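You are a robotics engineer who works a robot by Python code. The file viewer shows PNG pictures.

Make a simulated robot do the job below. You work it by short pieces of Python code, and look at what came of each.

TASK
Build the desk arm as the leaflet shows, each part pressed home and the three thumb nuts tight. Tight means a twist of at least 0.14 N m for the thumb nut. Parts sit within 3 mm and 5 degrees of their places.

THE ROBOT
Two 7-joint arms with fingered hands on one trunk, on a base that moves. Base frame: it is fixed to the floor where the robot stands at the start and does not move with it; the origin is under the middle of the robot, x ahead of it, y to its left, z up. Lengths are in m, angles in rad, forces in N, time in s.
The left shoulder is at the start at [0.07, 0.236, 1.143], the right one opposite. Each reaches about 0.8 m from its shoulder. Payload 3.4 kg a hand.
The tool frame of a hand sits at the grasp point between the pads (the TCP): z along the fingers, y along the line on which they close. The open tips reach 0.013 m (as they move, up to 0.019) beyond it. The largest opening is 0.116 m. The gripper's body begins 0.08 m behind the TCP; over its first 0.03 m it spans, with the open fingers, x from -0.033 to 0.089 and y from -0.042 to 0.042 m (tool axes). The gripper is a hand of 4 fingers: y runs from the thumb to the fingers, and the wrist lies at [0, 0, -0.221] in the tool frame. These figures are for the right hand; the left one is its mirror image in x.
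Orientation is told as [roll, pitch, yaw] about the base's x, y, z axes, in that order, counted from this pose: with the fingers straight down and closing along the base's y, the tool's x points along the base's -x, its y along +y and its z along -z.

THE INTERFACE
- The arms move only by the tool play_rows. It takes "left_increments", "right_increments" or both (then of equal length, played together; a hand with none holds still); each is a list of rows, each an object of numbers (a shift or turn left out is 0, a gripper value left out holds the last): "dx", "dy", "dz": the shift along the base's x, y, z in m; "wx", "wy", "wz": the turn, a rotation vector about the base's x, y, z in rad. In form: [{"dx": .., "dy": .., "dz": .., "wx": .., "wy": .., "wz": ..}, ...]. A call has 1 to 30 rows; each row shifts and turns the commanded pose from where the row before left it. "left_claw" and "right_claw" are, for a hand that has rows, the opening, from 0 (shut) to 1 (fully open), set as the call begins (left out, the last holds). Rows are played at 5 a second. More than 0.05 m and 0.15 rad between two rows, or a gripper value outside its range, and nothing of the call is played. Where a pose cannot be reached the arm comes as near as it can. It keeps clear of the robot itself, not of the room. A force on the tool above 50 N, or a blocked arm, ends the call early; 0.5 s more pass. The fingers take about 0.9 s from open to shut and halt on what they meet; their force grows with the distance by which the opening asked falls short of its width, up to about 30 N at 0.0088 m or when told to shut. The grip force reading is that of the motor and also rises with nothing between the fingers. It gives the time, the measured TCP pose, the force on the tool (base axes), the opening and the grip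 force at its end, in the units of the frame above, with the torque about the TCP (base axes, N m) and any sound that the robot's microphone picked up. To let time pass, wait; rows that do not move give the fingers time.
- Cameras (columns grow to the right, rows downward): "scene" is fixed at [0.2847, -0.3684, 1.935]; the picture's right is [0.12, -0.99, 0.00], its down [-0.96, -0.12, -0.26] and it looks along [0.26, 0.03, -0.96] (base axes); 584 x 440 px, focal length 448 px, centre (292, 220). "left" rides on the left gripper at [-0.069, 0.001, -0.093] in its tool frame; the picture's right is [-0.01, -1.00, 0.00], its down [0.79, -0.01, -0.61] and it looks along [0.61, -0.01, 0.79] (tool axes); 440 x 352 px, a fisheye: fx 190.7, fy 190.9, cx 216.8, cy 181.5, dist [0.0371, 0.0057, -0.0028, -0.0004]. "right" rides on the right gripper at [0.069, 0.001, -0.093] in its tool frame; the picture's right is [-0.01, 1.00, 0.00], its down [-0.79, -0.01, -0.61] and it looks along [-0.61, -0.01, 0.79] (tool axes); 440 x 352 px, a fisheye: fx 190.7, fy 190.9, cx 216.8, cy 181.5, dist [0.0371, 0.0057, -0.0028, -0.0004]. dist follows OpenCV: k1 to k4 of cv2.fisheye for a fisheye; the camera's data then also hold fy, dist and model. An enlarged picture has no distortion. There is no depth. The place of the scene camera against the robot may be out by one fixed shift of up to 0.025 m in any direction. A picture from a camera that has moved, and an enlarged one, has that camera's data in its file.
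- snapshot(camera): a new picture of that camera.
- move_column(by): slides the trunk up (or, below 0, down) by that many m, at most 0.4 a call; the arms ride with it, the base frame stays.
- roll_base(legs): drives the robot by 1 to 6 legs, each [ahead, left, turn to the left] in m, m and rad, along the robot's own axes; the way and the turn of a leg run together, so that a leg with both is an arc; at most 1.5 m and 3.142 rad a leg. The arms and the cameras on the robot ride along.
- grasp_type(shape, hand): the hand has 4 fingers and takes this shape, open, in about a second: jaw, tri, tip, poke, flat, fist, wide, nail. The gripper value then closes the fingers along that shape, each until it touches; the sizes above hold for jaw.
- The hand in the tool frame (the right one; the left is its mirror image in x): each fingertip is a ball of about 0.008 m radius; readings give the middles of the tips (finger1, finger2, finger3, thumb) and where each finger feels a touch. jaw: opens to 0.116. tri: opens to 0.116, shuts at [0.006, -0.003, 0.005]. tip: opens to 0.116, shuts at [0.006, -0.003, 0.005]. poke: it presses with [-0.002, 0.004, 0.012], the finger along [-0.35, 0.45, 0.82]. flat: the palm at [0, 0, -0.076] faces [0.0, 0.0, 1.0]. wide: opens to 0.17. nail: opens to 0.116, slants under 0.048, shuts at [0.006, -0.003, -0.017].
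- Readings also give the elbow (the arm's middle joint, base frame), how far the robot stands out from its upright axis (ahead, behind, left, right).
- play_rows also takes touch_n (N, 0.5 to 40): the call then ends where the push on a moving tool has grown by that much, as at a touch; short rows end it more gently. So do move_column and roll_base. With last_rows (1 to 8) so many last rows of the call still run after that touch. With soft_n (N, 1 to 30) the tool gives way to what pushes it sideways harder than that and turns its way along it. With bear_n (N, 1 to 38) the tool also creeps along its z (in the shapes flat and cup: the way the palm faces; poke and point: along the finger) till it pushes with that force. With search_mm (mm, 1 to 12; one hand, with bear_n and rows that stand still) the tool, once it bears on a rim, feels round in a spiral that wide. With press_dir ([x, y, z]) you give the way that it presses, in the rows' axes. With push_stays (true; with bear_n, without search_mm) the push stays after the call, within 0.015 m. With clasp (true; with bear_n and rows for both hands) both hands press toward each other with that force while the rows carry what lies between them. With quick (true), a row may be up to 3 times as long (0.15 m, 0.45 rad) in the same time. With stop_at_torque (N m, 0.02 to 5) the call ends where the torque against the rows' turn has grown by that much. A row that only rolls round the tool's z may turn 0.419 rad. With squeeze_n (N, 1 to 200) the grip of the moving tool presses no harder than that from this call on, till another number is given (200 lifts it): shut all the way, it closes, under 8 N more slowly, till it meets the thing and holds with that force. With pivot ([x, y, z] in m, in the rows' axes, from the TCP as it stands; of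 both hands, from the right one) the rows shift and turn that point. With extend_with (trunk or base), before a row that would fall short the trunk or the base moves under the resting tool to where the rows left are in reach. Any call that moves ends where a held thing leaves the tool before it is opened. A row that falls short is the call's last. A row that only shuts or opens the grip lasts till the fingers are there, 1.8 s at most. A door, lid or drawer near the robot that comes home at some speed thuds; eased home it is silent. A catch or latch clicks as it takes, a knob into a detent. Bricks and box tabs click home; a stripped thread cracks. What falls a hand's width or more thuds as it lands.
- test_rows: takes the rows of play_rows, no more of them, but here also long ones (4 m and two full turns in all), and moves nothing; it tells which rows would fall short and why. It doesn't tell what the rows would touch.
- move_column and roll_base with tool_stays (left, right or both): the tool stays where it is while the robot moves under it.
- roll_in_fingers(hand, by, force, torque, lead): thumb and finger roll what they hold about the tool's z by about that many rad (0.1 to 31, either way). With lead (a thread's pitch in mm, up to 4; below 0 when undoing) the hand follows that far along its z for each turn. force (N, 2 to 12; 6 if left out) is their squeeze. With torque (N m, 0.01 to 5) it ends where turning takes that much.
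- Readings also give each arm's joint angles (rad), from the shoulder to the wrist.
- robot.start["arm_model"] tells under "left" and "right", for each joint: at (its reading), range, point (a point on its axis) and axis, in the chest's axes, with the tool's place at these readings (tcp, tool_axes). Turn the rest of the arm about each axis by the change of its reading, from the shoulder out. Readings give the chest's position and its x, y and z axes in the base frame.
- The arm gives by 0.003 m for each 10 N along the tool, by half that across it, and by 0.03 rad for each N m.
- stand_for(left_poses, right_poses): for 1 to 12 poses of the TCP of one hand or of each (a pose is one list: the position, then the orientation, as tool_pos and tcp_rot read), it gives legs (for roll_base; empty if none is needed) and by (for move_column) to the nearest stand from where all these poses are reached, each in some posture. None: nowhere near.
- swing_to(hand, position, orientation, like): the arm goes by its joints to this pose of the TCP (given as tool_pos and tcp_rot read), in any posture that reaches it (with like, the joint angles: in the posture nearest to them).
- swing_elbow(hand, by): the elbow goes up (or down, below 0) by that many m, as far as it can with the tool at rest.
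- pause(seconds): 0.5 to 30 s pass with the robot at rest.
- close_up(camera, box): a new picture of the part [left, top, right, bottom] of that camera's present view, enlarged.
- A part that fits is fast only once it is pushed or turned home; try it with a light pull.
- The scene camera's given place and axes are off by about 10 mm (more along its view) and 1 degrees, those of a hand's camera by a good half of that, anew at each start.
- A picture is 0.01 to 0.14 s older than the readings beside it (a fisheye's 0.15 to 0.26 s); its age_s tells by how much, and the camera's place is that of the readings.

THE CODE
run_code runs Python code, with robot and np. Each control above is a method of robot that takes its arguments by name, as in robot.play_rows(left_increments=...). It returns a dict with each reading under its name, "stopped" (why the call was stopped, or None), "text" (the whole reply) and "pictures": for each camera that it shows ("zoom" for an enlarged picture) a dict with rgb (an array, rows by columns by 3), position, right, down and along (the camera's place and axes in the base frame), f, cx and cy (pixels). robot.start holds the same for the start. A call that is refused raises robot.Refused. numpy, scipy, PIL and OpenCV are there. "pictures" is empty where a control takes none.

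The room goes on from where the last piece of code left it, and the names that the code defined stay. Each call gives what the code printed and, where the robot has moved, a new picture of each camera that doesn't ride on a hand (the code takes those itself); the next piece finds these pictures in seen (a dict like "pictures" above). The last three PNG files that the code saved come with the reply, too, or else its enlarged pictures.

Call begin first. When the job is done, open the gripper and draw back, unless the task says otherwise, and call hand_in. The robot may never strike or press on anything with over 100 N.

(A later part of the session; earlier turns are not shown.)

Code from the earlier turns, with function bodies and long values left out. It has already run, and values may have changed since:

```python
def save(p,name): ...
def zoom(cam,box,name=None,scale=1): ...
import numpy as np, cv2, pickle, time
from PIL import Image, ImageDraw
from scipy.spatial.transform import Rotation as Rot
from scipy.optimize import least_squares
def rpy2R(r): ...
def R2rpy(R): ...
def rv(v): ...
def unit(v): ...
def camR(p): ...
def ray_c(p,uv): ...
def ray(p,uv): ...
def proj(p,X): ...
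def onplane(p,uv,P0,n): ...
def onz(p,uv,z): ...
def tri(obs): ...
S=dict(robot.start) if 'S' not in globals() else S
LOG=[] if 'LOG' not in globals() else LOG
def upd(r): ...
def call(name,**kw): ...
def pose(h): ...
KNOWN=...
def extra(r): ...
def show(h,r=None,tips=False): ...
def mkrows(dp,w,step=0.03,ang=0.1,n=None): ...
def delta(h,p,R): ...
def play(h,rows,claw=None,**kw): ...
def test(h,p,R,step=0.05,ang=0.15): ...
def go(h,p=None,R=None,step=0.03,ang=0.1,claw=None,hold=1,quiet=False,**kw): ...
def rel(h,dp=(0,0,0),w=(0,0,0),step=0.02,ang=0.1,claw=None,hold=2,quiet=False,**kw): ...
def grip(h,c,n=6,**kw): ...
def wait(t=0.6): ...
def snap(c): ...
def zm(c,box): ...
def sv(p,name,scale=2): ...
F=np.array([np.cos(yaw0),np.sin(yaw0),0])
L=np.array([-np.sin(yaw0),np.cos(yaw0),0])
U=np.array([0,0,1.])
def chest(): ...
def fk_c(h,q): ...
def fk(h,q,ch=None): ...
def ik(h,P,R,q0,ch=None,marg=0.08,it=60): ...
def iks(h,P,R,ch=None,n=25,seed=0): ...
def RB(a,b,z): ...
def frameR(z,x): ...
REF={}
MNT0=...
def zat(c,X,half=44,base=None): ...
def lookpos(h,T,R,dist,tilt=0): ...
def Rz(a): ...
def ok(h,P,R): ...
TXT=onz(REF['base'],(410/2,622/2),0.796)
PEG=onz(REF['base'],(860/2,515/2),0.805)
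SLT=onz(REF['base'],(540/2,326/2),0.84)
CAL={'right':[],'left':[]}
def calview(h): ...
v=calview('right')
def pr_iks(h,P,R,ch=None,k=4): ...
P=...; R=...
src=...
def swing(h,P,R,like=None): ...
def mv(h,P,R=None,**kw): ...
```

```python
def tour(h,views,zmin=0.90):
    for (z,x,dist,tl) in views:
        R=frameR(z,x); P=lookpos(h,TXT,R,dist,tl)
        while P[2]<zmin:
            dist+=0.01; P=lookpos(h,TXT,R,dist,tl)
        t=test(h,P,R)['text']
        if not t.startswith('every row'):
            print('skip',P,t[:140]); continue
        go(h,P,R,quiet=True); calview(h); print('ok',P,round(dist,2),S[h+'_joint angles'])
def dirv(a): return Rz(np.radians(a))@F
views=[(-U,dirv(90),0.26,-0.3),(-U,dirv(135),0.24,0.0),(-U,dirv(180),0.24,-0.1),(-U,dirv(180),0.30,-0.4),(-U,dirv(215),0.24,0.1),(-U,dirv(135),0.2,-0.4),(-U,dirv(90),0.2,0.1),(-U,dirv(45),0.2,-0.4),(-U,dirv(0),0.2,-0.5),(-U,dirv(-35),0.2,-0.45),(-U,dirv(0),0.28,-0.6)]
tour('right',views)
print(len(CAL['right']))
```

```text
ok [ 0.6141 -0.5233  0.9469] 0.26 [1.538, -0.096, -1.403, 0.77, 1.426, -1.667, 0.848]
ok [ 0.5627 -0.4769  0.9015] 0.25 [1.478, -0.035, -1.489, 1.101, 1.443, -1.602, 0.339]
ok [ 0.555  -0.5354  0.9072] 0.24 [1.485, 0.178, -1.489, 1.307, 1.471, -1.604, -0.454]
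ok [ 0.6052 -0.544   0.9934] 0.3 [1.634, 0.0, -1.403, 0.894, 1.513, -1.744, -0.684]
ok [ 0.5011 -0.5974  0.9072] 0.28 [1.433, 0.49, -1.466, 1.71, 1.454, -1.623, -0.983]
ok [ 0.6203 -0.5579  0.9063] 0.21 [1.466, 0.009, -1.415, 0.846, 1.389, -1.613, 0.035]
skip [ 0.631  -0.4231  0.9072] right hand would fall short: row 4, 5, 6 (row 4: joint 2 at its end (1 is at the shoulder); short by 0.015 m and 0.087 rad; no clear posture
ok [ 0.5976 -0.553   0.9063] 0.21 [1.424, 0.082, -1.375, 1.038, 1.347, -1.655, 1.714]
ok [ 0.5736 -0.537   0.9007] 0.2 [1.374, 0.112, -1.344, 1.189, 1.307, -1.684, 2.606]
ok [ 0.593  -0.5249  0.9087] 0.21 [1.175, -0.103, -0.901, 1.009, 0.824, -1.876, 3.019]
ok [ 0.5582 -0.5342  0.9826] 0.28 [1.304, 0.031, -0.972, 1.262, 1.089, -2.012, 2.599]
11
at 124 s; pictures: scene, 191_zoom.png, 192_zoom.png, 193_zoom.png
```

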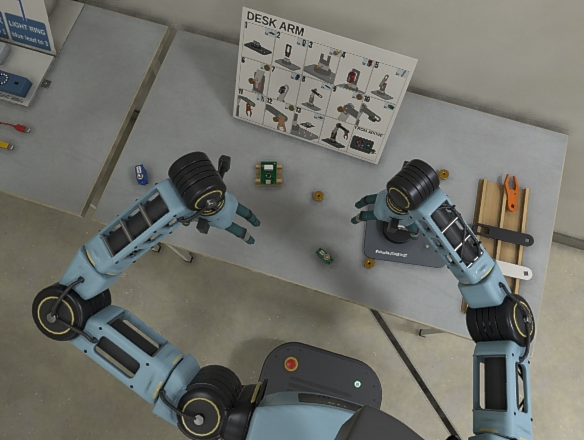

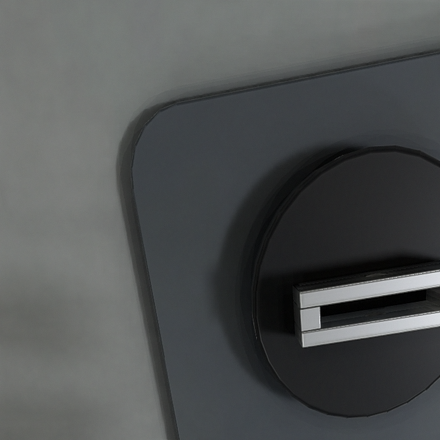

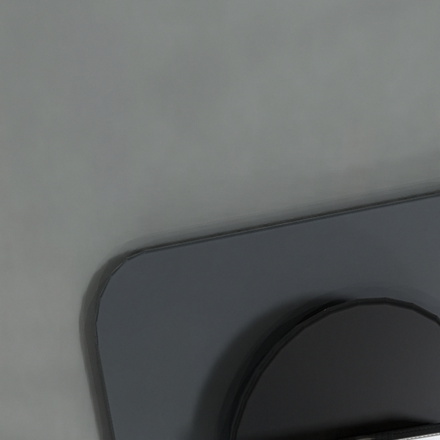

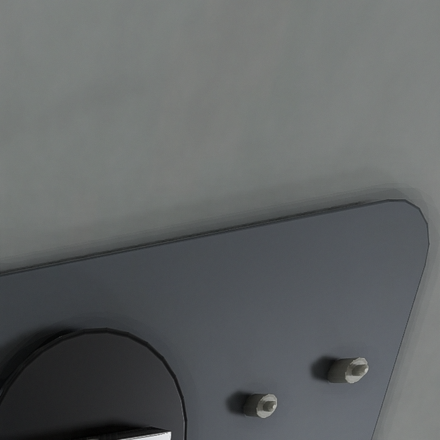

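```python
ims=[v['b']['rgb'] for v in CAL['right']]+[np.zeros_like(CAL['right'][0]['b']['rgb'])]
Image.fromarray(np.vstack([np.hstack(ims[i*4:i*4+4]) for i in range(3)])).save('a.png')
for n,kw,t in LOG[-22:]:
    d=dict(l.split(': ',1) for l in t.split('\n') if ': ' in l)
    print(n,d['time'],d['right_tool_pos'],d['right_tcp_rot'],d['right_wrist_force'],d['chest position'],[l for l in t.split('\n') if not any(k in l.split(':')[0] for k in KNOWN) and 'allow a turn' not in l])
sv(zm('scene',[340,165,470,290]),'b.png')
```

```text
play_rows 88.7 [0.4192, -0.8004, 1.0587] [0.003, -0.006, -0.156] [-0.2, 0.2, 0.0] [0.0601, -0.4593, 1.1433] []
swing_to 93.5 [0.4195, -0.8005, 1.0307] [0.002, 0.003, -1.727] [-0.2, 0.5, 0.6] [0.0601, -0.4602, 1.1461] []
play_rows 96.6 [0.6157, -0.5234, 0.9446] [-0.006, -0.001, -1.728] [0.4, -0.2, 0.6] [0.0602, -0.4591, 1.147] []
pause 97.2 [0.6159, -0.5229, 0.9445] [-0.004, -0.001, -1.728] [0.5, 0.0, 0.5] [0.0604, -0.4586, 1.147] []
play_rows 99.6 [0.5615, -0.4772, 0.9012] [-0.001, -0.004, -0.942] [-0.5, 0.0, -0.4] [0.0606, -0.4595, 1.1416] []
pause 100.2 [0.5614, -0.4774, 0.9015] [-0.001, -0.003, -0.942] [0.4, -0.2, 0.9] [0.0606, -0.4596, 1.1416] []
play_rows 102.2 [0.5549, -0.5348, 0.9097] [0.007, -0.002, -0.155] [0.2, 0.1, 0.1] [0.0607, -0.4605, 1.1427] []
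pause 102.8 [0.555, -0.5348, 0.9097] [0.007, -0.002, -0.157] [0.0, -0.2, -0.6] [0.0607, -0.4603, 1.1427] []
play_rows 104.4 [0.6064, -0.5433, 0.9929] [-0.004, 0.003, -0.158] [1.1, 0.3, 0.2] [0.0609, -0.4602, 1.1427] []
pause 105.0 [0.6063, -0.5425, 0.9918] [-0.004, 0.003, -0.158] [0.0, 0.2, -0.3] [0.0609, -0.4602, 1.1427] []
play_rows 106.8 [0.4984, -0.5988, 0.9053] [-0.001, -0.002, 0.458] [0.0, -0.3, -0.6] [0.0613, -0.4597, 1.1481] []
pause 107.4 [0.4986, -0.5988, 0.9055] [0.0, -0.001, 0.458] [-0.3, -1.1, -0.1] [0.0615, -0.4595, 1.1481] []
play_rows 110.9 [0.6222, -0.5583, 0.9095] [0.002, 0.003, -0.944] [-0.9, 0.8, 0.1] [0.0605, -0.4581, 1.1473] []
pause 111.5 [0.6221, -0.5583, 0.9092] [0.001, -0.001, -0.94] [-0.6, 0.0, 0.0] [0.0604, -0.4583, 1.1473] []
play_rows 115.2 [0.5986, -0.5529, 0.9059] [0.003, -0.004, -2.518] [-0.8, 1.0, -0.1] [0.0605, -0.4583, 1.1434] []
pause 115.8 [0.5985, -0.5527, 0.9059] [0.003, -0.003, -2.516] [0.2, 0.0, 0.2] [0.0605, -0.4582, 1.1434] []
play_rows 118.1 [0.5714, -0.5371, 0.9005] [0.002, -0.002, 2.98] [-0.6, -0.1, 0.3] [0.0601, -0.4593, 1.1445] []
pause 118.7 [0.5717, -0.537, 0.9007] [0.004, 0.0, 2.982] [-1.0, 0.1, 0.4] [0.0601, -0.4593, 1.1445] []
play_rows 120.6 [0.594, -0.5248, 0.9077] [-0.005, -0.004, 2.375] [0.1, 0.2, -0.1] [0.0601, -0.4593, 1.1441] []
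pause 121.2 [0.594, -0.5245, 0.9078] [-0.005, -0.002, 2.377] [1.2, -0.1, 0.8] [0.0601, -0.4592, 1.1441] []
play_rows 123.2 [0.5588, -0.5352, 0.9841] [-0.001, 0.003, 2.985] [0.8, 0.5, 0.0] [0.0598, -0.4593, 1.1444] []
pause 123.8 [0.559, -0.535, 0.9841] [-0.003, 0.001, 2.984] [0.7, 0.3, 0.0] [0.06, -0.4593, 1.1443] []
at 124 s; pictures: a.png, b.png
```

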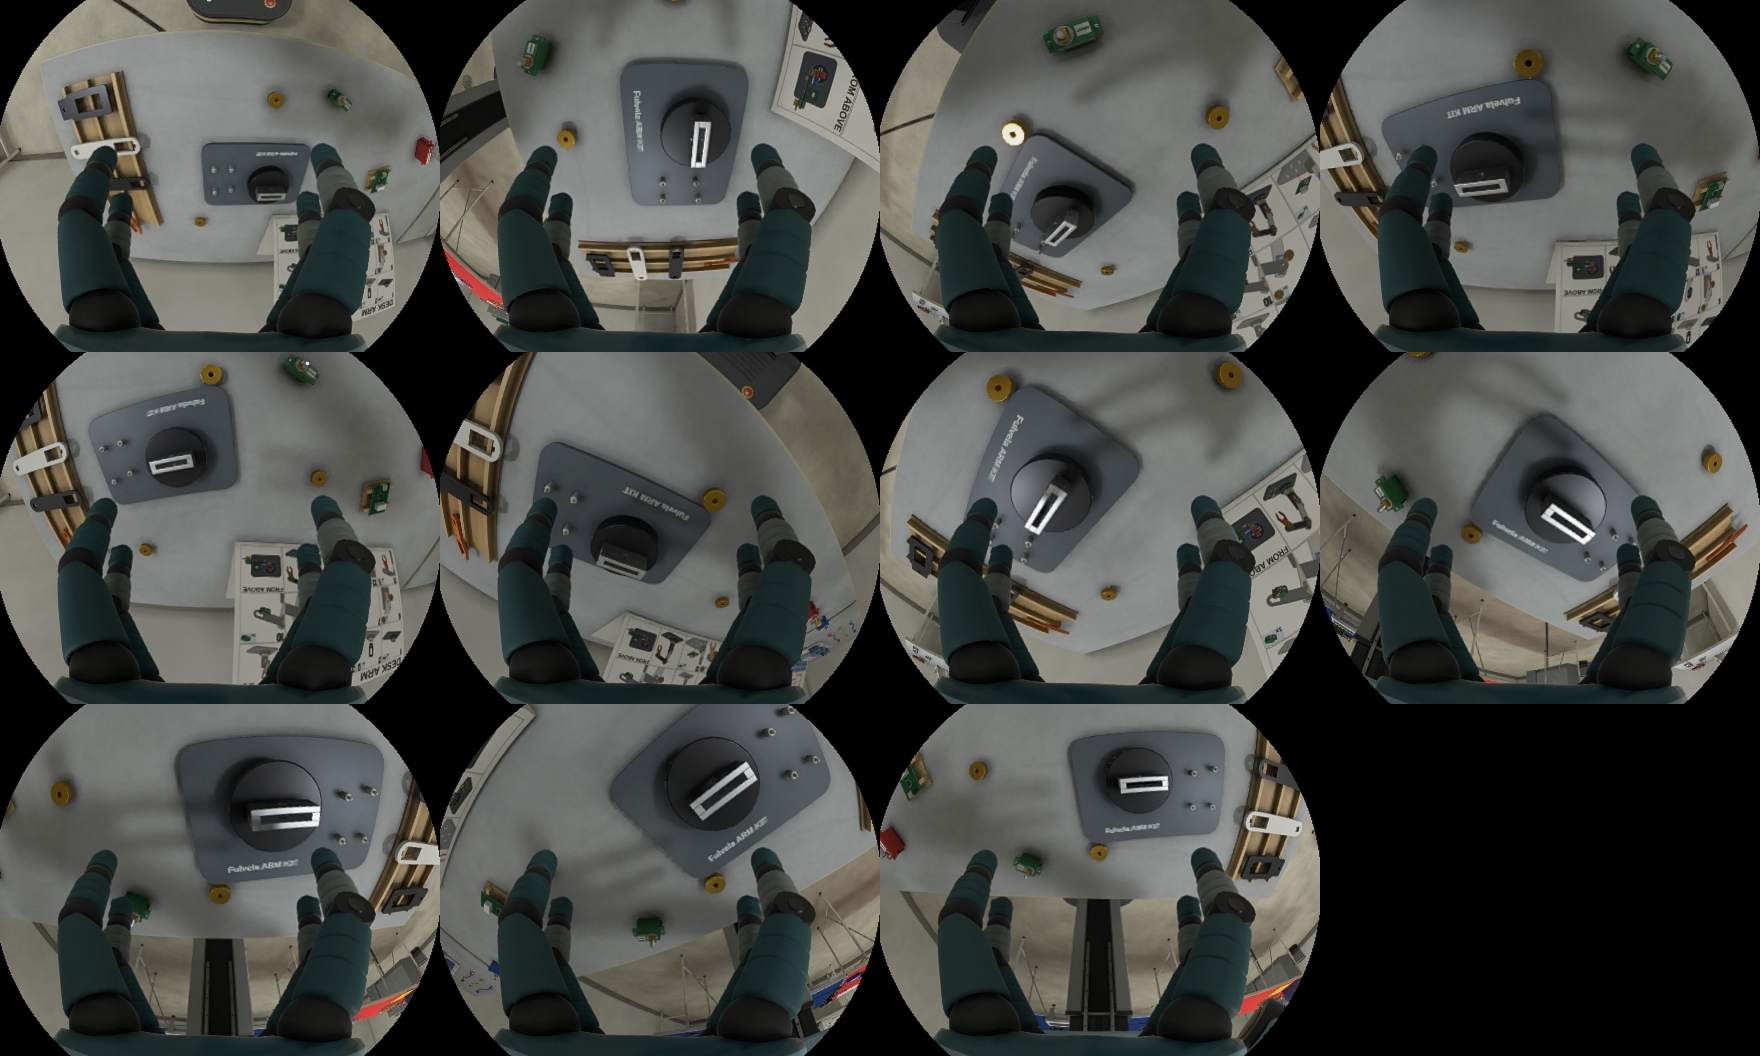

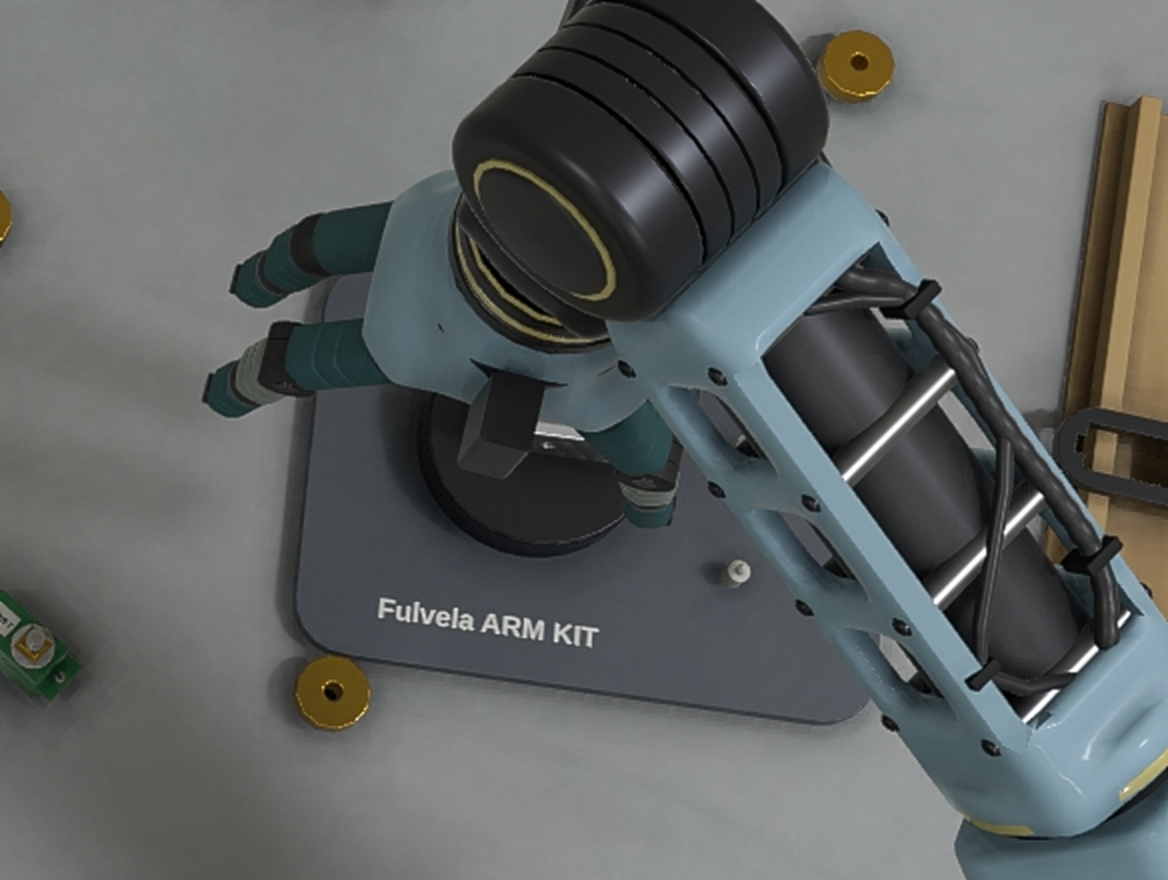

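```python
mv('right',[0.40,-0.80,1.02],frameR(-U,dirv(60)))
mv('right',[0.30,-0.85,1.02],frameR(-U,dirv(90)))
NEW={}
for n,(u,v) in dict(base=(388,208),frame=(499,303),white=(499,267),black=(503,235),orange=(511,193),green=(345,259),board=(290,181),pin=(176,186),nut3=(443,174)).items():
    NEW[n]=zm('scene',[u-48.5,v-36.5,u+48.5,v+36.5])
def ov(n):
    a=REF[n]['rgb'].mean(2); b=NEW[n]['rgb'].mean(2); return np.dstack([a,b,b]).astype(np.uint8)
sv(np.vstack([np.hstack([ov('green'),ov('board')]),np.hstack([ov('pin'),ov('white')])]),'a.png',1)
NEW['base2']=zm('scene',[408-48.5,232-36.5,408+48.5,232+36.5]); sv(NEW['base2'],'b.png')
```

```text
right p=[0.3976, -0.7995, 1.0199] rpy=[0.0, 0.005, -2.255] F=[-0.4, -0.5, 0.3] M=[0.01, 0.0, -0.02] w=0.1151 g=0.1
   right joints allow a turn about the tool's z of: [1.571, -4.363]
   err [ 2.4 -0.5  0.1] [-0.2223  0.1807  0.2065]
right p=[0.3016, -0.851, 1.0178] rpy=[0.0, -0.001, -1.725] F=[0.2, 0.3, 0.4] M=[-0.02, -0.02, 0.0] w=0.1151 g=0.0
   right joints allow a turn about the tool's z of: [2.269, -3.665]
   err [-1.6  1.   2.2] [ 0.0566 -0.0089 -0.1602]
at 128 s; pictures: scene, a.png, b.png
```

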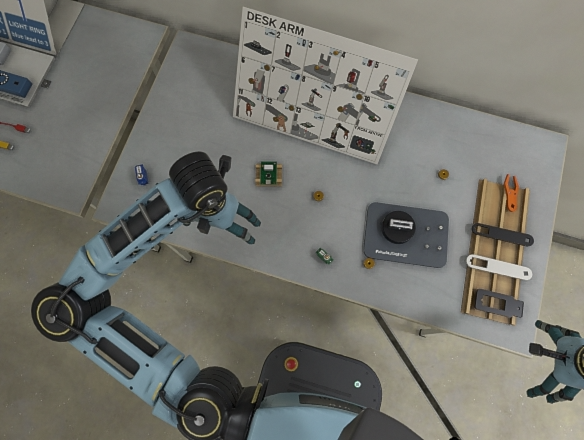

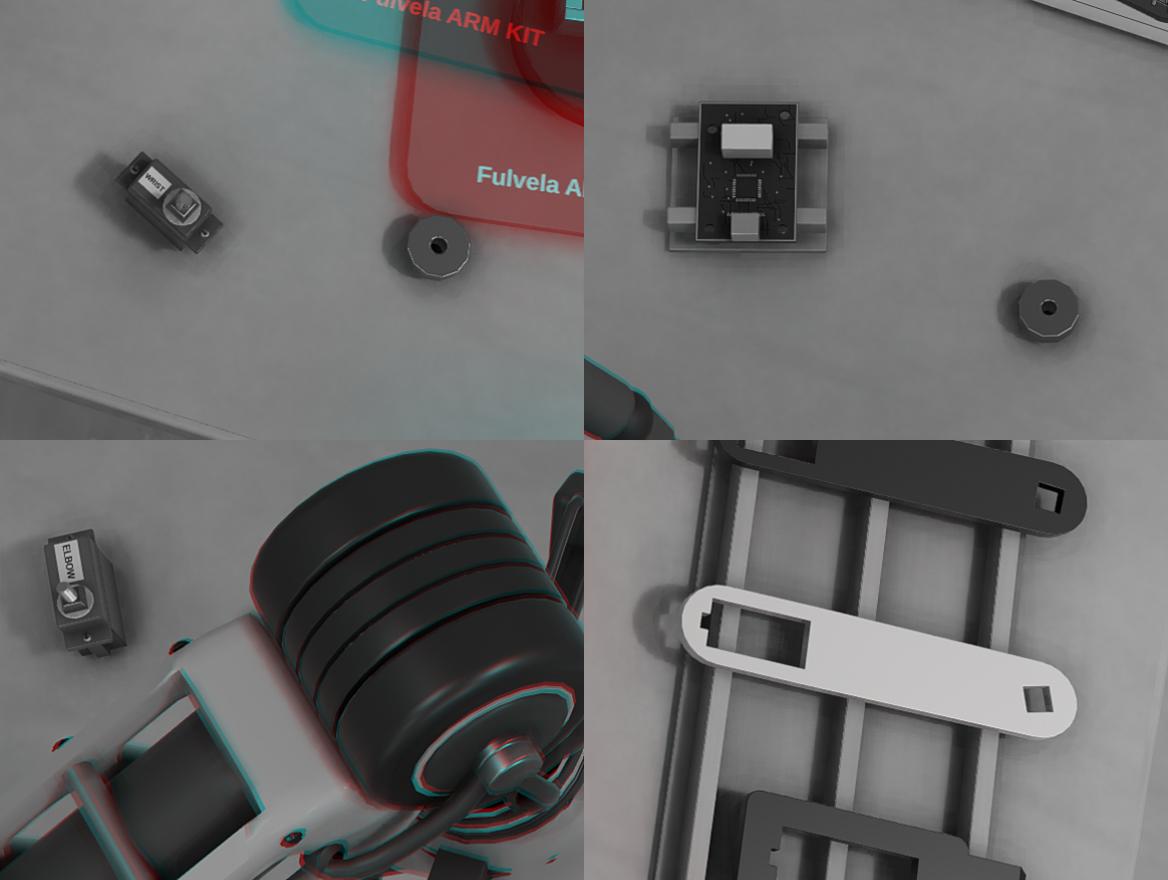

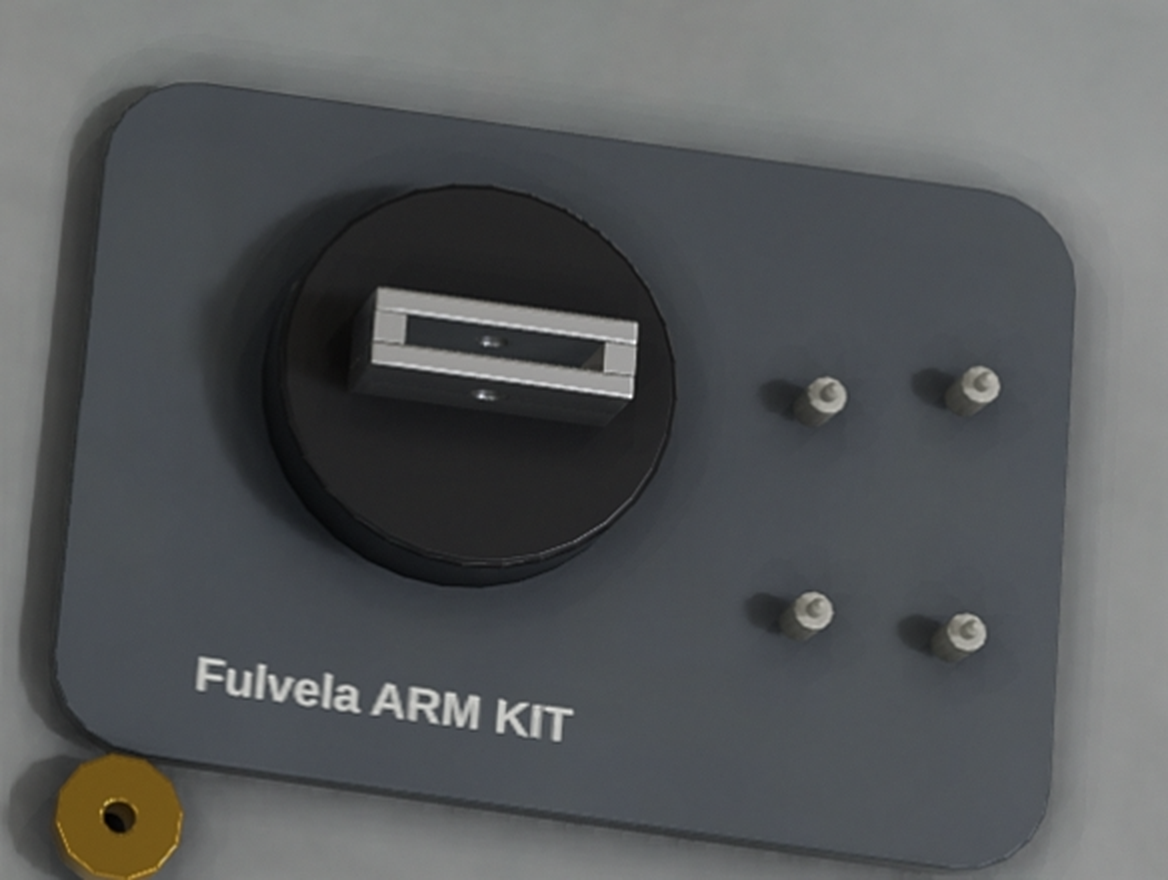

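```python
B2=NEW['base2']
TXT=onz(B2,(385/2,700/2),0.796); PEG=onz(B2,(895/2,510/2),0.805); SLT=onz(B2,(505/2,342/2),0.84); print(TXT,PEG,SLT)
CALOLD=CAL['right']; CAL={'right':[],'left':[]}
views=[(-U,dirv(90),0.26,-0.3),(-U,dirv(135),0.24,0.0),(-U,dirv(180),0.24,-0.1),(-U,dirv(180),0.30,-0.4),(-U,dirv(215),0.24,0.1),(-U,dirv(135),0.2,-0.4),(-U,dirv(90),0.2,-0.1),(-U,dirv(45),0.2,-0.4),(-U,dirv(0),0.2,-0.5),(-U,dirv(-20),0.2,-0.45),(-U,dirv(0),0.28,-0.6),
 (-U+0.5*F,F,0.2,-0.2),(-U+0.5*F+0.5*L,F,0.22,0.1),(-U+0.6*L,F,0.22,-0.3),(-U+0.6*L,dirv(70),0.22,-0.3)]
tour('right',views,0.905)
ims=[v['txt']['rgb'] for v in CAL['right']]; ims+=[ims[0]*0]*(15-len(ims))
sv(np.vstack([np.hstack(ims[i*5:i*5+5]) for i in range(3)]),'a.png',0.7)
```

```text
[ 0.5359 -0.5961  0.796 ] [ 0.5887 -0.7003  0.805 ] [ 0.6055 -0.6074  0.84  ]
ok [ 0.5385 -0.5753  0.9469] 0.26 [1.468, 0.319, -1.361, 1.475, 1.452, -1.737, 1.124]
ok [ 0.4836 -0.524   0.9095] 0.26 [1.414, 0.281, -1.445, 1.667, 1.424, -1.663, 0.581]
ok [ 0.4794 -0.5874  0.9072] 0.24 [1.41, 0.485, -1.442, 1.78, 1.443, -1.646, -0.298]
ok [ 0.5296 -0.596   0.9934] 0.3 [1.573, 0.393, -1.36, 1.529, 1.56, -1.784, -0.443]
ok [ 0.4255 -0.6494  0.9072] 0.28 [1.388, 0.789, -1.436, 2.093, 1.461, -1.637, -0.904]
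ok [ 0.5447 -0.6099  0.9063] 0.21 [1.422, 0.41, -1.422, 1.487, 1.421, -1.649, 0.272]
ok [ 0.5446 -0.5397  0.9072] 0.24 [1.405, 0.209, -1.403, 1.374, 1.386, -1.667, 1.138]
ok [ 0.5221 -0.605   0.9063] 0.21 [1.344, 0.449, -1.339, 1.616, 1.363, -1.705, 1.904]
ok [ 0.4996 -0.5892  0.9105] 0.21 [1.312, 0.429, -1.299, 1.684, 1.356, -1.752, 2.768]
ok [ 0.5131 -0.5823  0.9087] 0.21 [1.08, 0.288, -1.011, 1.623, 1.075, -1.957, 3.016]
ok [ 0.4827 -0.5862  0.9826] 0.28 [1.325, 0.393, -1.112, 1.749, 1.401, -1.958, 2.834]
ok [ 0.5137 -0.5921  0.9119] 0.23 [1.251, 0.548, -1.374, 2.047, 0.874, -1.642, 2.971]
ok [ 0.5831 -0.6597  0.9061] 0.25 [1.063, 0.838, -1.136, 1.838, 1.182, -1.08, 2.587]
ok [ 0.5392 -0.6649  0.9097] 0.24 [1.094, 0.805, -1.066, 1.623, 1.663, -1.374, 2.267]
ok [ 0.5308 -0.6506  0.9064] 0.23 [1.075, 0.801, -1.066, 1.682, 1.635, -1.353, 1.147]
at 168 s; pictures: scene, a.png
```

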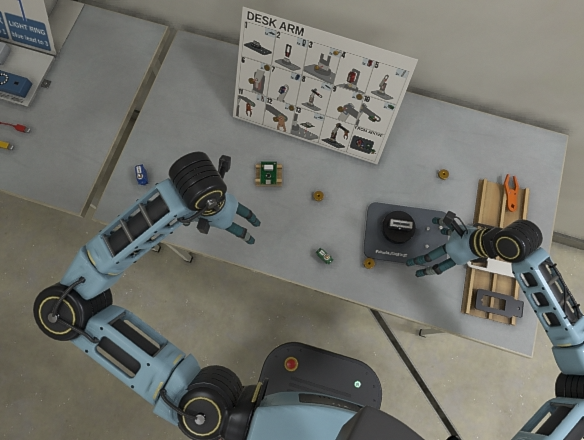

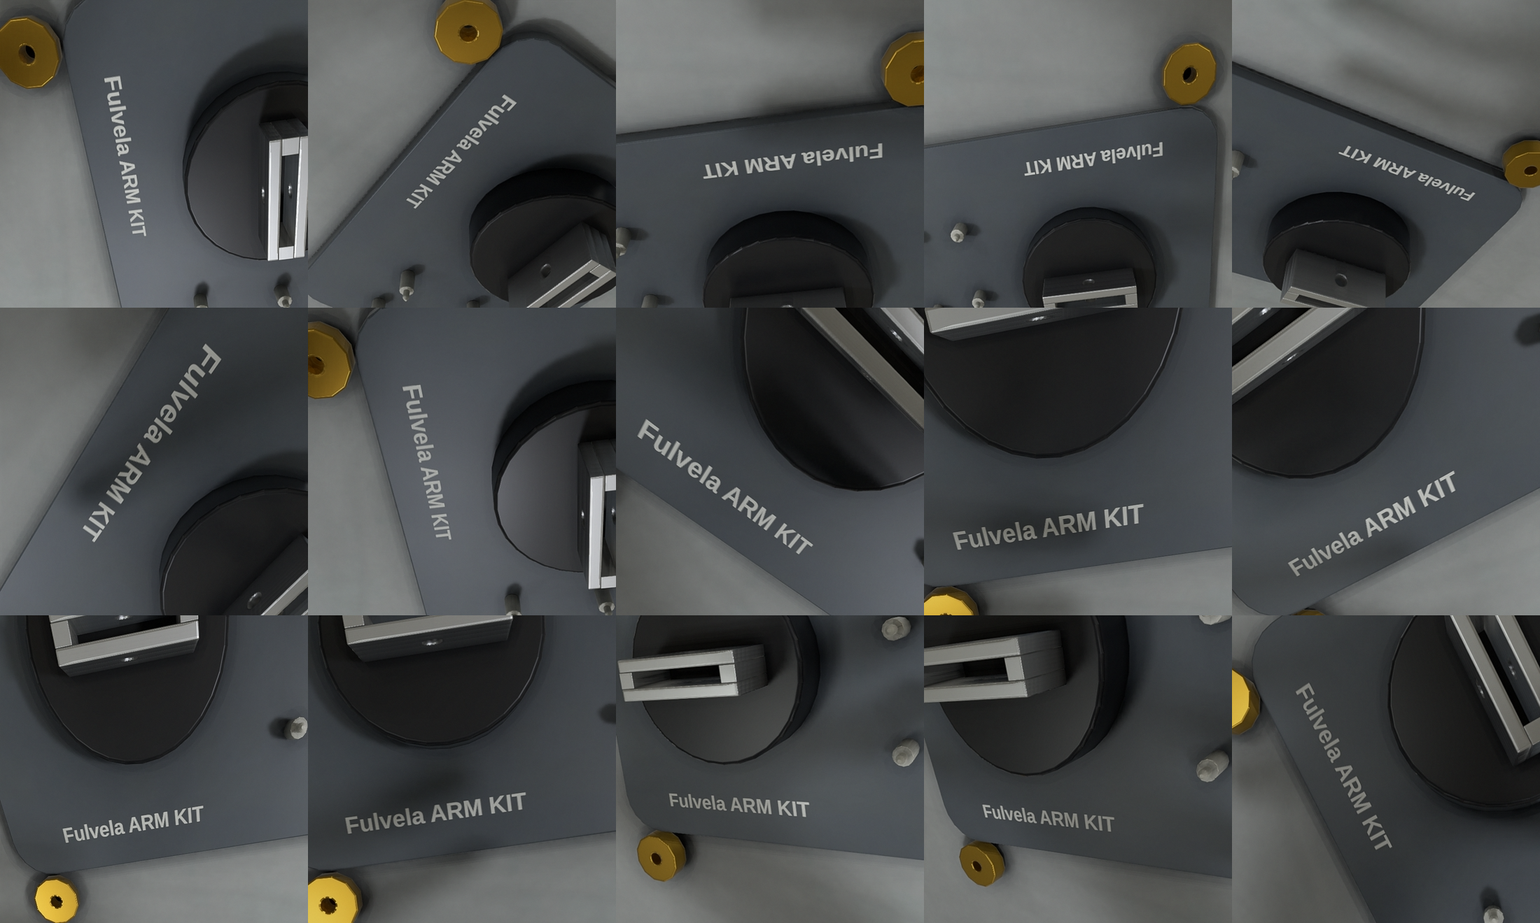

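```python
src=r'''
def rect(p,O,a,b,ra,rb,res=0.0002,interp=cv2.INTER_CUBIC):
    A,B=np.meshgrid(np.arange(ra[0],ra[1],res),np.arange(rb[1],rb[0],-res))
    X=np.array(O)+A.reshape(-1,1)*np.array(a)+B.reshape(-1,1)*np.array(b)
    uv=proj(p,X).astype(np.float32)-PIXOFF
    return cv2.remap(np.asarray(p['rgb']),uv[:,0].reshape(A.shape),uv[:,1].reshape(A.shape),interp)
PIXOFF=np.float32(0.0)
CORR={'right':np.zeros(6),'left':np.zeros(6),'scene':np.zeros(6)} if 'CORR' not in globals() else CORR
def cal(p,corr=None,wc=0.5):
    """camera dict with the calibrated pose (mean of tool reading and given camera pose)"""
    c=p['cam']; k=CORR[c] if corr is None else corr; q=dict(p)
    if c=='scene':
        Rc=rv(k[3:])@camR(p); pos=np.array(p['position'])+k[:3]
    else:
        t,Rm=MNT0[c]; R1=p['tR']; R2=camR(p)@Rm.T
        R=rv(wc*Rot.from_matrix(R2@R1.T).as_rotvec())@R1
        tp=(1-wc)*p['tp']+wc*(np.array(p['position'])-R@t)
        pos=tp+R@(t+k[:3]); Rc=R@rv(k[3:])@Rm; q['tp']=tp; q['tR']=R
    q['position']=pos; q['right'],q['down'],q['along']=Rc.T; q['cam_raw']=c; q['cam']=None
    return q
def hp(g,s=25):
    g=g.astype(np.float32); g=cv2.GaussianBlur(g,(0,0),1.0); return g-cv2.GaussianBlur(g,(0,0),s)
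'''
open('/workdir/tools6.py','w').write(src); exec(src)
ua=unit(onz(B2,(572/2,722/2),0.796)-onz(B2,(196/2,674/2),0.796)); ub=np.cross(U,ua); print(ua,ub)
O=TXT.copy()
big=rect(cal(CAL['right'][8]['txt']),O,ua,ub,(-.07,.07),(-.04,.04))
sv(np.vstack([rect(cal(CAL['right'][i]['txt']),O,ua,ub,(-.07,.07),(-.03,.03)) for i in (8,2,12)]),'a.png',1)
```

```text
[-0.0072 -1.      0.    ] [ 1.     -0.0072  0.    ]
at 168 s; pictures: a.png
```

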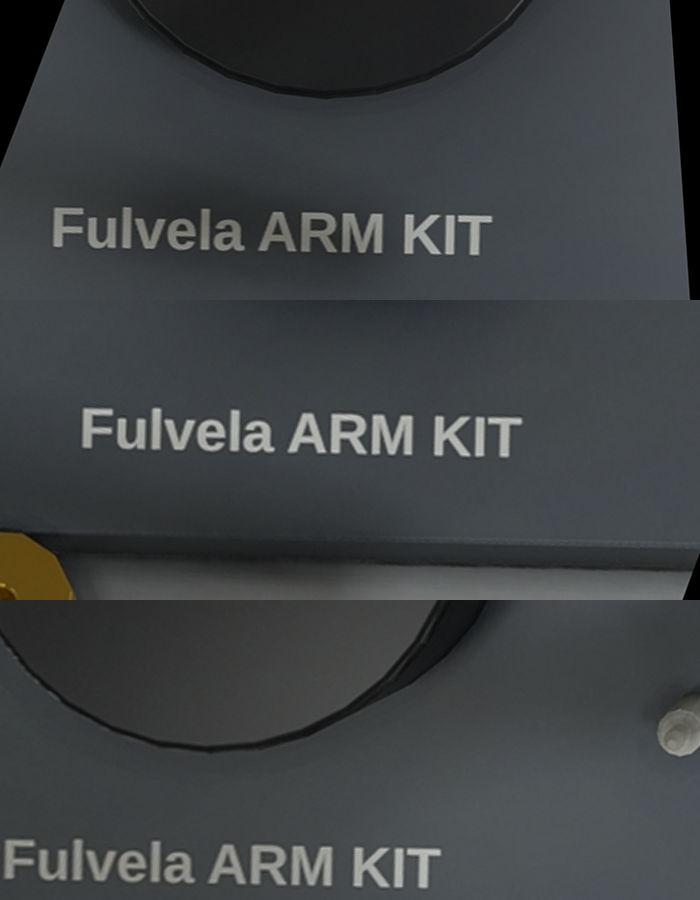

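```python
src=r'''
def subpix(m):
    _,mx,_,(x,y)=cv2.minMaxLoc(m)
    if 0<x<m.shape[1]-1 and 0<y<m.shape[0]-1:
        dx=0.5*(m[y,x-1]-m[y,x+1])/(m[y,x-1]-2*m[y,x]+m[y,x+1]); dy=0.5*(m[y-1,x]-m[y+1,x])/(m[y-1,x]-2*m[y,x]+m[y+1,x])
        return x+dx,y+dy,mx
    return x,y,-1
def match_patch(q,tpl,X,a,b,srch=0.02,res=0.0002):
    h,w=tpl.shape; ra=(w*res/2+srch); rb=(h*res/2+srch)
    im=hp(rect(q,X,a,b,(-ra,ra),(-rb,rb),res).mean(2))
    m=cv2.matchTemplate(im,tpl,cv2.TM_CCOEFF_NORMED); x,y,s=subpix(m)
    Xf=np.array(X)+a*(x*res-srch)+b*(srch-y*res)
    return proj(q,Xf),s
def mk_tpl(q,X,a,b,ra,rb,res=0.0002):
    m=0.01; im=hp(rect(q,X,a,b,(-ra-m,ra+m),(-rb-m,rb+m),res).mean(2)); k=int(round(m/res))
    return im[k:k+int(round(2*rb/res)),k:k+int(round(2*ra/res))].copy()
def BA(obs,X0,hands,wc=0.5,verbose=True):
    X0=np.array(X0); n=len(X0)
    def res(x):
        X=x[:3*n].reshape(n,3); out=[]; cache={}
        for p,j,uv in obs:
            if id(p) not in cache:
                c=p['cam']; k=x[3*n+6*hands.index(c):][:6] if c in hands else CORR[c]; cache[id(p)]=cal(p,k,wc)
            q=cache[id(p)]; d=np.dot(X[j]-q['position'],q['along'])
            out+=list((proj(q,X[j])-uv)/q['f']*d*1000)
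        return np.array(out)
    s=least_squares(res,np.r_[X0.ravel(),np.concatenate([CORR[h] for h in hands]) if hands else []],loss='soft_l1',f_scale=1.0,x_scale=1e-3)
    X=s.x[:3*n].reshape(n,3); K={h:s.x[3*n+6*i:][:6] for i,h in enumerate(hands)}
    if verbose:
        cov=np.linalg.inv(s.jac.T@s.jac)*np.mean(s.fun**2); sd=np.sqrt(np.diag(cov))
        print('rms mm',np.sqrt(np.mean(s.fun**2)),{h:(K[h]*1000).round(2) for h in K},'sd',(sd[3*n:]*1000).round(2))
    return X,K,s.fun.reshape(-1,2)
'''
open('/workdir/tools7.py','w').write(src); exec(src)
q8=cal(CAL['right'][8]['txt'])
LM=[O+ua*(x*0.0002-0.07)+ub*(0.03-y*0.0002) for x,y in((110,230),(275,233),(440,236))]
LMuv=[proj(q8,X) for X in LM]
for it in range(3):
    q8=cal(CAL['right'][8]['txt'])
    LMt=[onz(q8,uv,np.mean([X[2] for X in LM])) for uv in LMuv]
    TPL=[mk_tpl(q8,X,ua,ub,0.014,0.007) for X in LMt]
    obs=[]
    for i,v in enumerate(CAL['right']):
        q=cal(v['txt']); sc=[]
        for j in range(3):
            uv,s=match_patch(q,TPL[j],LM[j],ua,ub,0.022 if it==0 else 0.006); sc.append(round(s,2))
            if s>0.7: obs.append((v['txt'],j,uv))
        if it==2: print(i,sc,end='; ')
    LM,K,rs=BA(obs,LM,['right']); CORR.update(K); print(len(obs),LM)
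for wc in (0,1): BA(obs,LM,['right'],wc)
print(rs.round(2).T)
```

```text
rms mm 0.39456987994880843 {'right': array([-0.13,  1.19,  5.41,  0.49,  4.72, -1.88])} sd [0.44 0.61 0.43 2.45 2.05 1.95]
42 [[ 0.5259 -0.555   0.8113]
 [ 0.5252 -0.5847  0.8113]
 [ 0.5244 -0.6143  0.8113]]
rms mm 0.40875499616560085 {'right': array([-0.26,  0.92,  5.69, -0.08,  5.27, -4.44])} sd [0.42 0.61 0.43 2.49 2.   1.77]
45 [[ 0.5259 -0.5551  0.8111]
 [ 0.5252 -0.5847  0.8111]
 [ 0.5246 -0.6143  0.8111]]
0 [0.99, 0.99, 0.99]; 1 [0.99, 0.99, 0.98]; 2 [0.99, 0.98, 0.98]; 3 [0.99, 0.98, 0.99]; 4 [0.98, 0.99, 0.99]; 5 [0.99, 0.99, 0.99]; 6 [0.98, 0.98, 0.98]; 7 [0.99, 0.99, 0.99]; 8 [1.0, 1.0, 0.99]; 9 [0.99, 0.99, 0.99]; 10 [0.99, 0.98, 0.99]; 11 [0.99, 0.98, 0.99]; 12 [0.98, 0.97, 0.99]; 13 [0.98, 0.98, 0.98]; 14 [0.98, 0.99, 0.99]; rms mm 0.4086640396134343 {'right': array([-0.26,  0.92,  5.69, -0.07,  5.27, -4.45])} sd [0.42 0.61 0.43 2.49 2.   1.77]
45 [[ 0.5259 -0.5551  0.8111]
 [ 0.5252 -0.5847  0.8111]
 [ 0.5246 -0.6143  0.8111]]
rms mm 0.6300428643736552 {'right': array([-0.79, -0.33,  4.81, -3.06,  8.71, -8.15])} sd [0.76 0.92 0.7  3.81 3.54 2.59]
rms mm 0.6371127960732178 {'right': array([ 0.26,  2.46,  6.81,  3.24,  1.39, -0.11])} sd [0.81 1.07 0.7  4.18 3.61 3.11]
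[[-0.66 -0.7  -0.74 -0.11 -0.09 -0.1  -0.48 -0.5  -0.53  0.22  0.25  0.25  0.47  0.5   0.5   0.51  0.51  0.47  0.16  0.22  0.28 -0.33 -0.38 -0.43  0.41  0.48
   0.5  -0.2  -0.22 -0.27  0.22  0.17  0.1  -0.43 -0.38 -0.36 -0.04  0.08  0.18 -0.01  0.03  0.07  0.08  0.03  0.01]
 [-0.94 -0.89 -0.81  0.32  0.35  0.39 -0.12 -0.07 -0.02  0.06  0.04  0.03 -0.37 -0.36 -0.35  0.27  0.21  0.18  1.04  1.2   1.33 -0.18 -0.11 -0.05 -0.52 -0.45
  -0.39  0.08  0.13  0.2   0.18  0.28  0.39 -0.27 -0.34 -0.37  0.06 -0.06 -0.2   0.09  0.01 -0.08  0.32  0.19  0.1 ]]
at 168 s; pictures: none, as the robot has not moved
```

```python
TXT=LM[1].copy(); SLT=np.array([0.595,-0.596,0.855]); PEG=np.array([0.578,-0.688,0.82])
mv('right',[0.42,-0.72,0.99],frameR(-U,dirv(60)))
P=np.array([0.45,-0.66,1.0]); R=frameR(F,U)
pr_iks('right',P,R); pr_iks('right',[0.5,-0.6,0.92],R); pr_iks('right',[0.56,-0.6,0.87],R)
print(test('right',P,R)['text'])
```

```text
right p=[0.4196, -0.7225, 0.989] rpy=[-0.001, -0.002, -2.256] F=[0.1, -0.2, 0.7] M=[-0.01, 0.03, -0.01] w=0.1151 g=0.1
   right joints allow a turn about the tool's z of: [1.396, -4.538]
   err [0.4 2.5 1. ] [ 0.0527 -0.1168  0.2639]
   none
   marg 0.37 [ 0.27  0.56 -1.23  2.14  2.05  1.3  -0.12] [ 0.14 -0.84  0.91]
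   marg 0.24 [-0.54 -0.16 -0.52  2.14  1.58  0.36 -0.42] [-0.02 -0.63  0.9 ]
   marg 0.15 [ 1.22  0.47 -2.11  2.14  2.57  1.86  0.38] [ 0.3  -0.84  1.04]
   marg 0.12 [ 1.06  0.54 -1.96  2.14 -0.7  -1.78 -2.88] [ 0.28 -0.85  1.02]
   marg 0.11 [-0.61 -0.29 -0.47  2.14 -1.67 -0.22  2.75] [-0.02 -0.59  0.92]
   marg 0.08 [ 0.01  0.44 -0.98  2.14 -1.21 -1.08  2.92] [ 0.09 -0.8   0.89]
   marg 0.69 [ 0.45  0.48 -1.31  1.83  2.1   1.24  0.09] [ 0.19 -0.82  0.92]
   marg 0.26 [ 1.17  0.39 -2.1   1.83  2.6   1.67  0.51] [ 0.31 -0.82  1.03]
   marg 0.26 [-0.28 -0.14 -0.46  1.83  1.46  0.4  -0.15] [ 0.05 -0.64  0.88]
   marg 0.10 [ 0.76  0.51 -1.64  1.82 -0.86 -1.44 -2.9 ] [ 0.24 -0.84  0.96]
right hand would fall short: row 5, 6, 7, 8, 9, 10, 11, 12, 13 (row 5: joint 4 at its end (1 is at the shoulder); short by 0.004 m and 0.087 rad; the last pose is in reach with the trunk moved by 0.05 m; with extend_with the robot looks for a place from which the rows are in reach)
right fingertips at the last pose, as now bent (base frame): [[0.443, -0.724, 1.018], [0.443, -0.724, 0.98], [0.464, -0.594, 0.98], [0.465, -0.594, 1.018]]
at 170 s; pictures: scene
```

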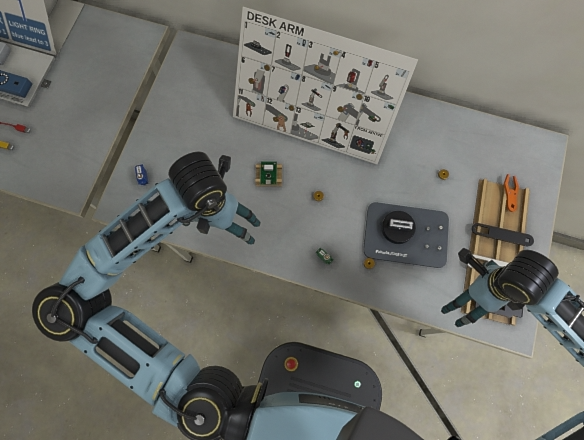

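```python
r=call('roll_base',legs=[[-0.06,-0.03,0],[0,0,0.13]]); print(S['robot x, y, heading'],S['chest position'],S['chest axes'][0],extra(r))
r=call('move_column',by=0.05); print(S['chest position']); show('right'); show('left')
ua=unit((LM[2]-LM[0])*[1,1,0]); N=np.cross(U,ua); print(ua,N)
F=N.copy(); L=-ua
P=np.array([0.46,-0.66,1.0]); R=frameR(F,U)
pr_iks('right',P,R); pr_iks('right',[0.58,-0.6,0.87],R)
print(test('right',P,R)['text'])
```

```text
[-0.006, -0.4799, -0.038] [-0.004, -0.4786, 1.1454] [0.9994, -0.0357, -0.0017] []
[-0.0033, -0.4798, 1.1927]
right p=[0.3868, -0.6943, 1.0398] rpy=[-0.003, -0.007, -2.127] F=[-0.4, 0.0, 0.1] M=[0.01, 0.01, 0.03] w=0.1151 g=0.1
left p=[0.3867, -0.1597, 1.1293] rpy=[0.0, 0.002, -0.037] F=[0.5, 0.5, 0.0] M=[-0.01, -0.01, 0.0] w=0.1157 g=0.1
[-0.0232 -0.9997  0.    ] [ 0.9997 -0.0232  0.    ]
   marg 0.15 [-0.55 -0.11 -0.23  2.36  2.66  0.27 -1.31] [-0.06 -0.68  0.95]
   marg 0.15 [ 1.5   0.85 -2.33  2.36 -0.61 -1.68 -2.64] [ 0.24 -0.91  1.16]
   marg 0.15 [-0.45  0.22 -0.34  2.36 -0.93 -0.49  2.49] [-0.04 -0.76  0.94]
   marg 0.15 [-0.49  0.11 -0.3   2.36  2.29  0.41 -0.81] [-0.05 -0.74  0.94]
   marg 0.15 [-0.56 -0.16 -0.22  2.36 -0.36 -0.26  1.67] [-0.06 -0.66  0.95]
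   marg 0.15 [ 1.46  0.87 -2.29  2.36  2.51  1.67  0.47] [ 0.24 -0.92  1.15]
   marg 0.85 [ 0.45  0.45 -1.17  1.51  2.01  0.98  0.3 ] [ 0.17 -0.82  0.97]
   marg 0.40 [ 0.93  0.49 -1.82  1.51 -0.78 -1.3  -2.6 ] [ 0.25 -0.83  1.04]
   marg 0.35 [-0.03 -0.05 -0.37  1.51  1.33  0.36  0.2 ] [ 0.07 -0.69  0.92]
   marg 0.27 [ 1.18  0.39 -2.16  1.51  2.59  1.44  0.72] [ 0.29 -0.81  1.08]
   marg 0.22 [ 0.57  0.49 -1.34  1.51 -1.04 -1.07 -2.79] [ 0.2  -0.83  0.98]
   marg 0.15 [-0.06 -0.14 -0.28  1.51 -2.   -0.28 -2.85] [ 0.07 -0.67  0.92]
right hand would fall short: row 6, 7, 8, 9, 10, 11, 12, 13 (row 6: joint 4 at its end (1 is at the shoulder); short by 0.005 m and 0.122 rad; another posture of the arm reaches the last pose; with extend_with the robot looks for a place from which the rows are in reach)
right fingertips at the last pose, as now bent (base frame): [[0.462, -0.725, 1.017], [0.462, -0.725, 0.979], [0.465, -0.593, 0.979], [0.466, -0.593, 1.017]]
at 173 s; pictures: scene
```

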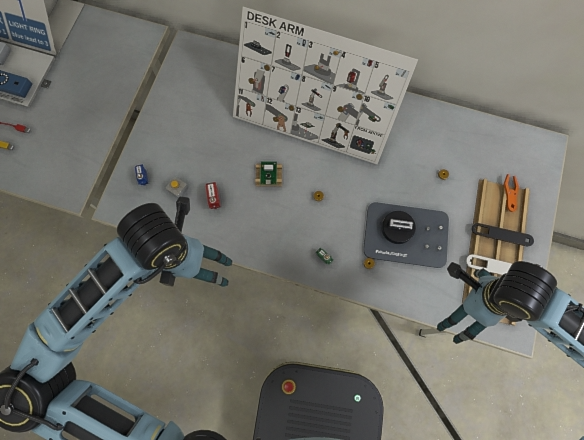

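```python
QLEV=[0.45,0.5,-1.17,1.8,2.05,1.2,0.1]
swing('right',[0.50,-0.66,0.99],frameR(F,U),like=QLEV)
n0=len(CAL['right'])
def dirv(a): return Rz(np.radians(a))@F
views=[(F,U,0.25,0.1),(F,U,0.2,0.3),(dirv(30),U,0.22,0.2),(F,U-0.7*L,0.22,0.2),(F,U+0.5*L,0.22,0.2),(F-0.4*U,U,0.2,-0.1),(dirv(-15),U,0.22,0.2)]
tour('right',views,0.91)
ims=[v[k]['rgb'] for k in('txt','slot') for v in CAL['right'][n0:n0+4]]
sv(np.vstack([np.hstack(ims[i*4:i*4+4]) for i in range(2)]),'a.png',0.8)
```

```text
right p=[0.5001, -0.6603, 0.99] rpy=[0.799, 1.567, -2.364] F=[0.2, -0.6, -0.3] M=[-0.01, 0.0, 0.02] w=0.1151 g=0.1
   q [0.325, 0.892, -1.051, 2.225, 2.258, 1.117, 0.021] elbow [0.1227, -0.9175, 1.0189]
ok [ 0.4359 -0.5829  0.9131] 0.25 [0.176, 0.623, -1.244, 2.04, 1.906, 1.25, 0.075]
ok [ 0.4967 -0.5845  0.9133] 0.21 [0.29, 0.562, -1.185, 1.901, 2.004, 1.155, 0.101]
ok [ 0.4743 -0.613   0.9154] 0.23 [0.353, 1.025, -1.201, 2.005, 1.691, 0.609, 0.684]
ok [ 0.4456 -0.6561  0.9147] 0.26 [0.112, 0.859, -1.114, 2.121, 1.937, 1.147, 0.833]
ok [ 0.4616 -0.5336  0.9113] 0.24 [0.298, 0.447, -1.307, 1.888, 1.965, 1.283, -0.426]
ok [ 0.4373 -0.5825  0.9135] 0.25 [0.168, 0.611, -1.084, 2.267, 2.457, 1.323, -0.325]
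ok [ 0.4693 -0.5687  0.9154] 0.23 [0.227, 0.326, -1.189, 1.799, 1.895, 1.435, -0.007]
at 193 s; pictures: scene, a.png
```

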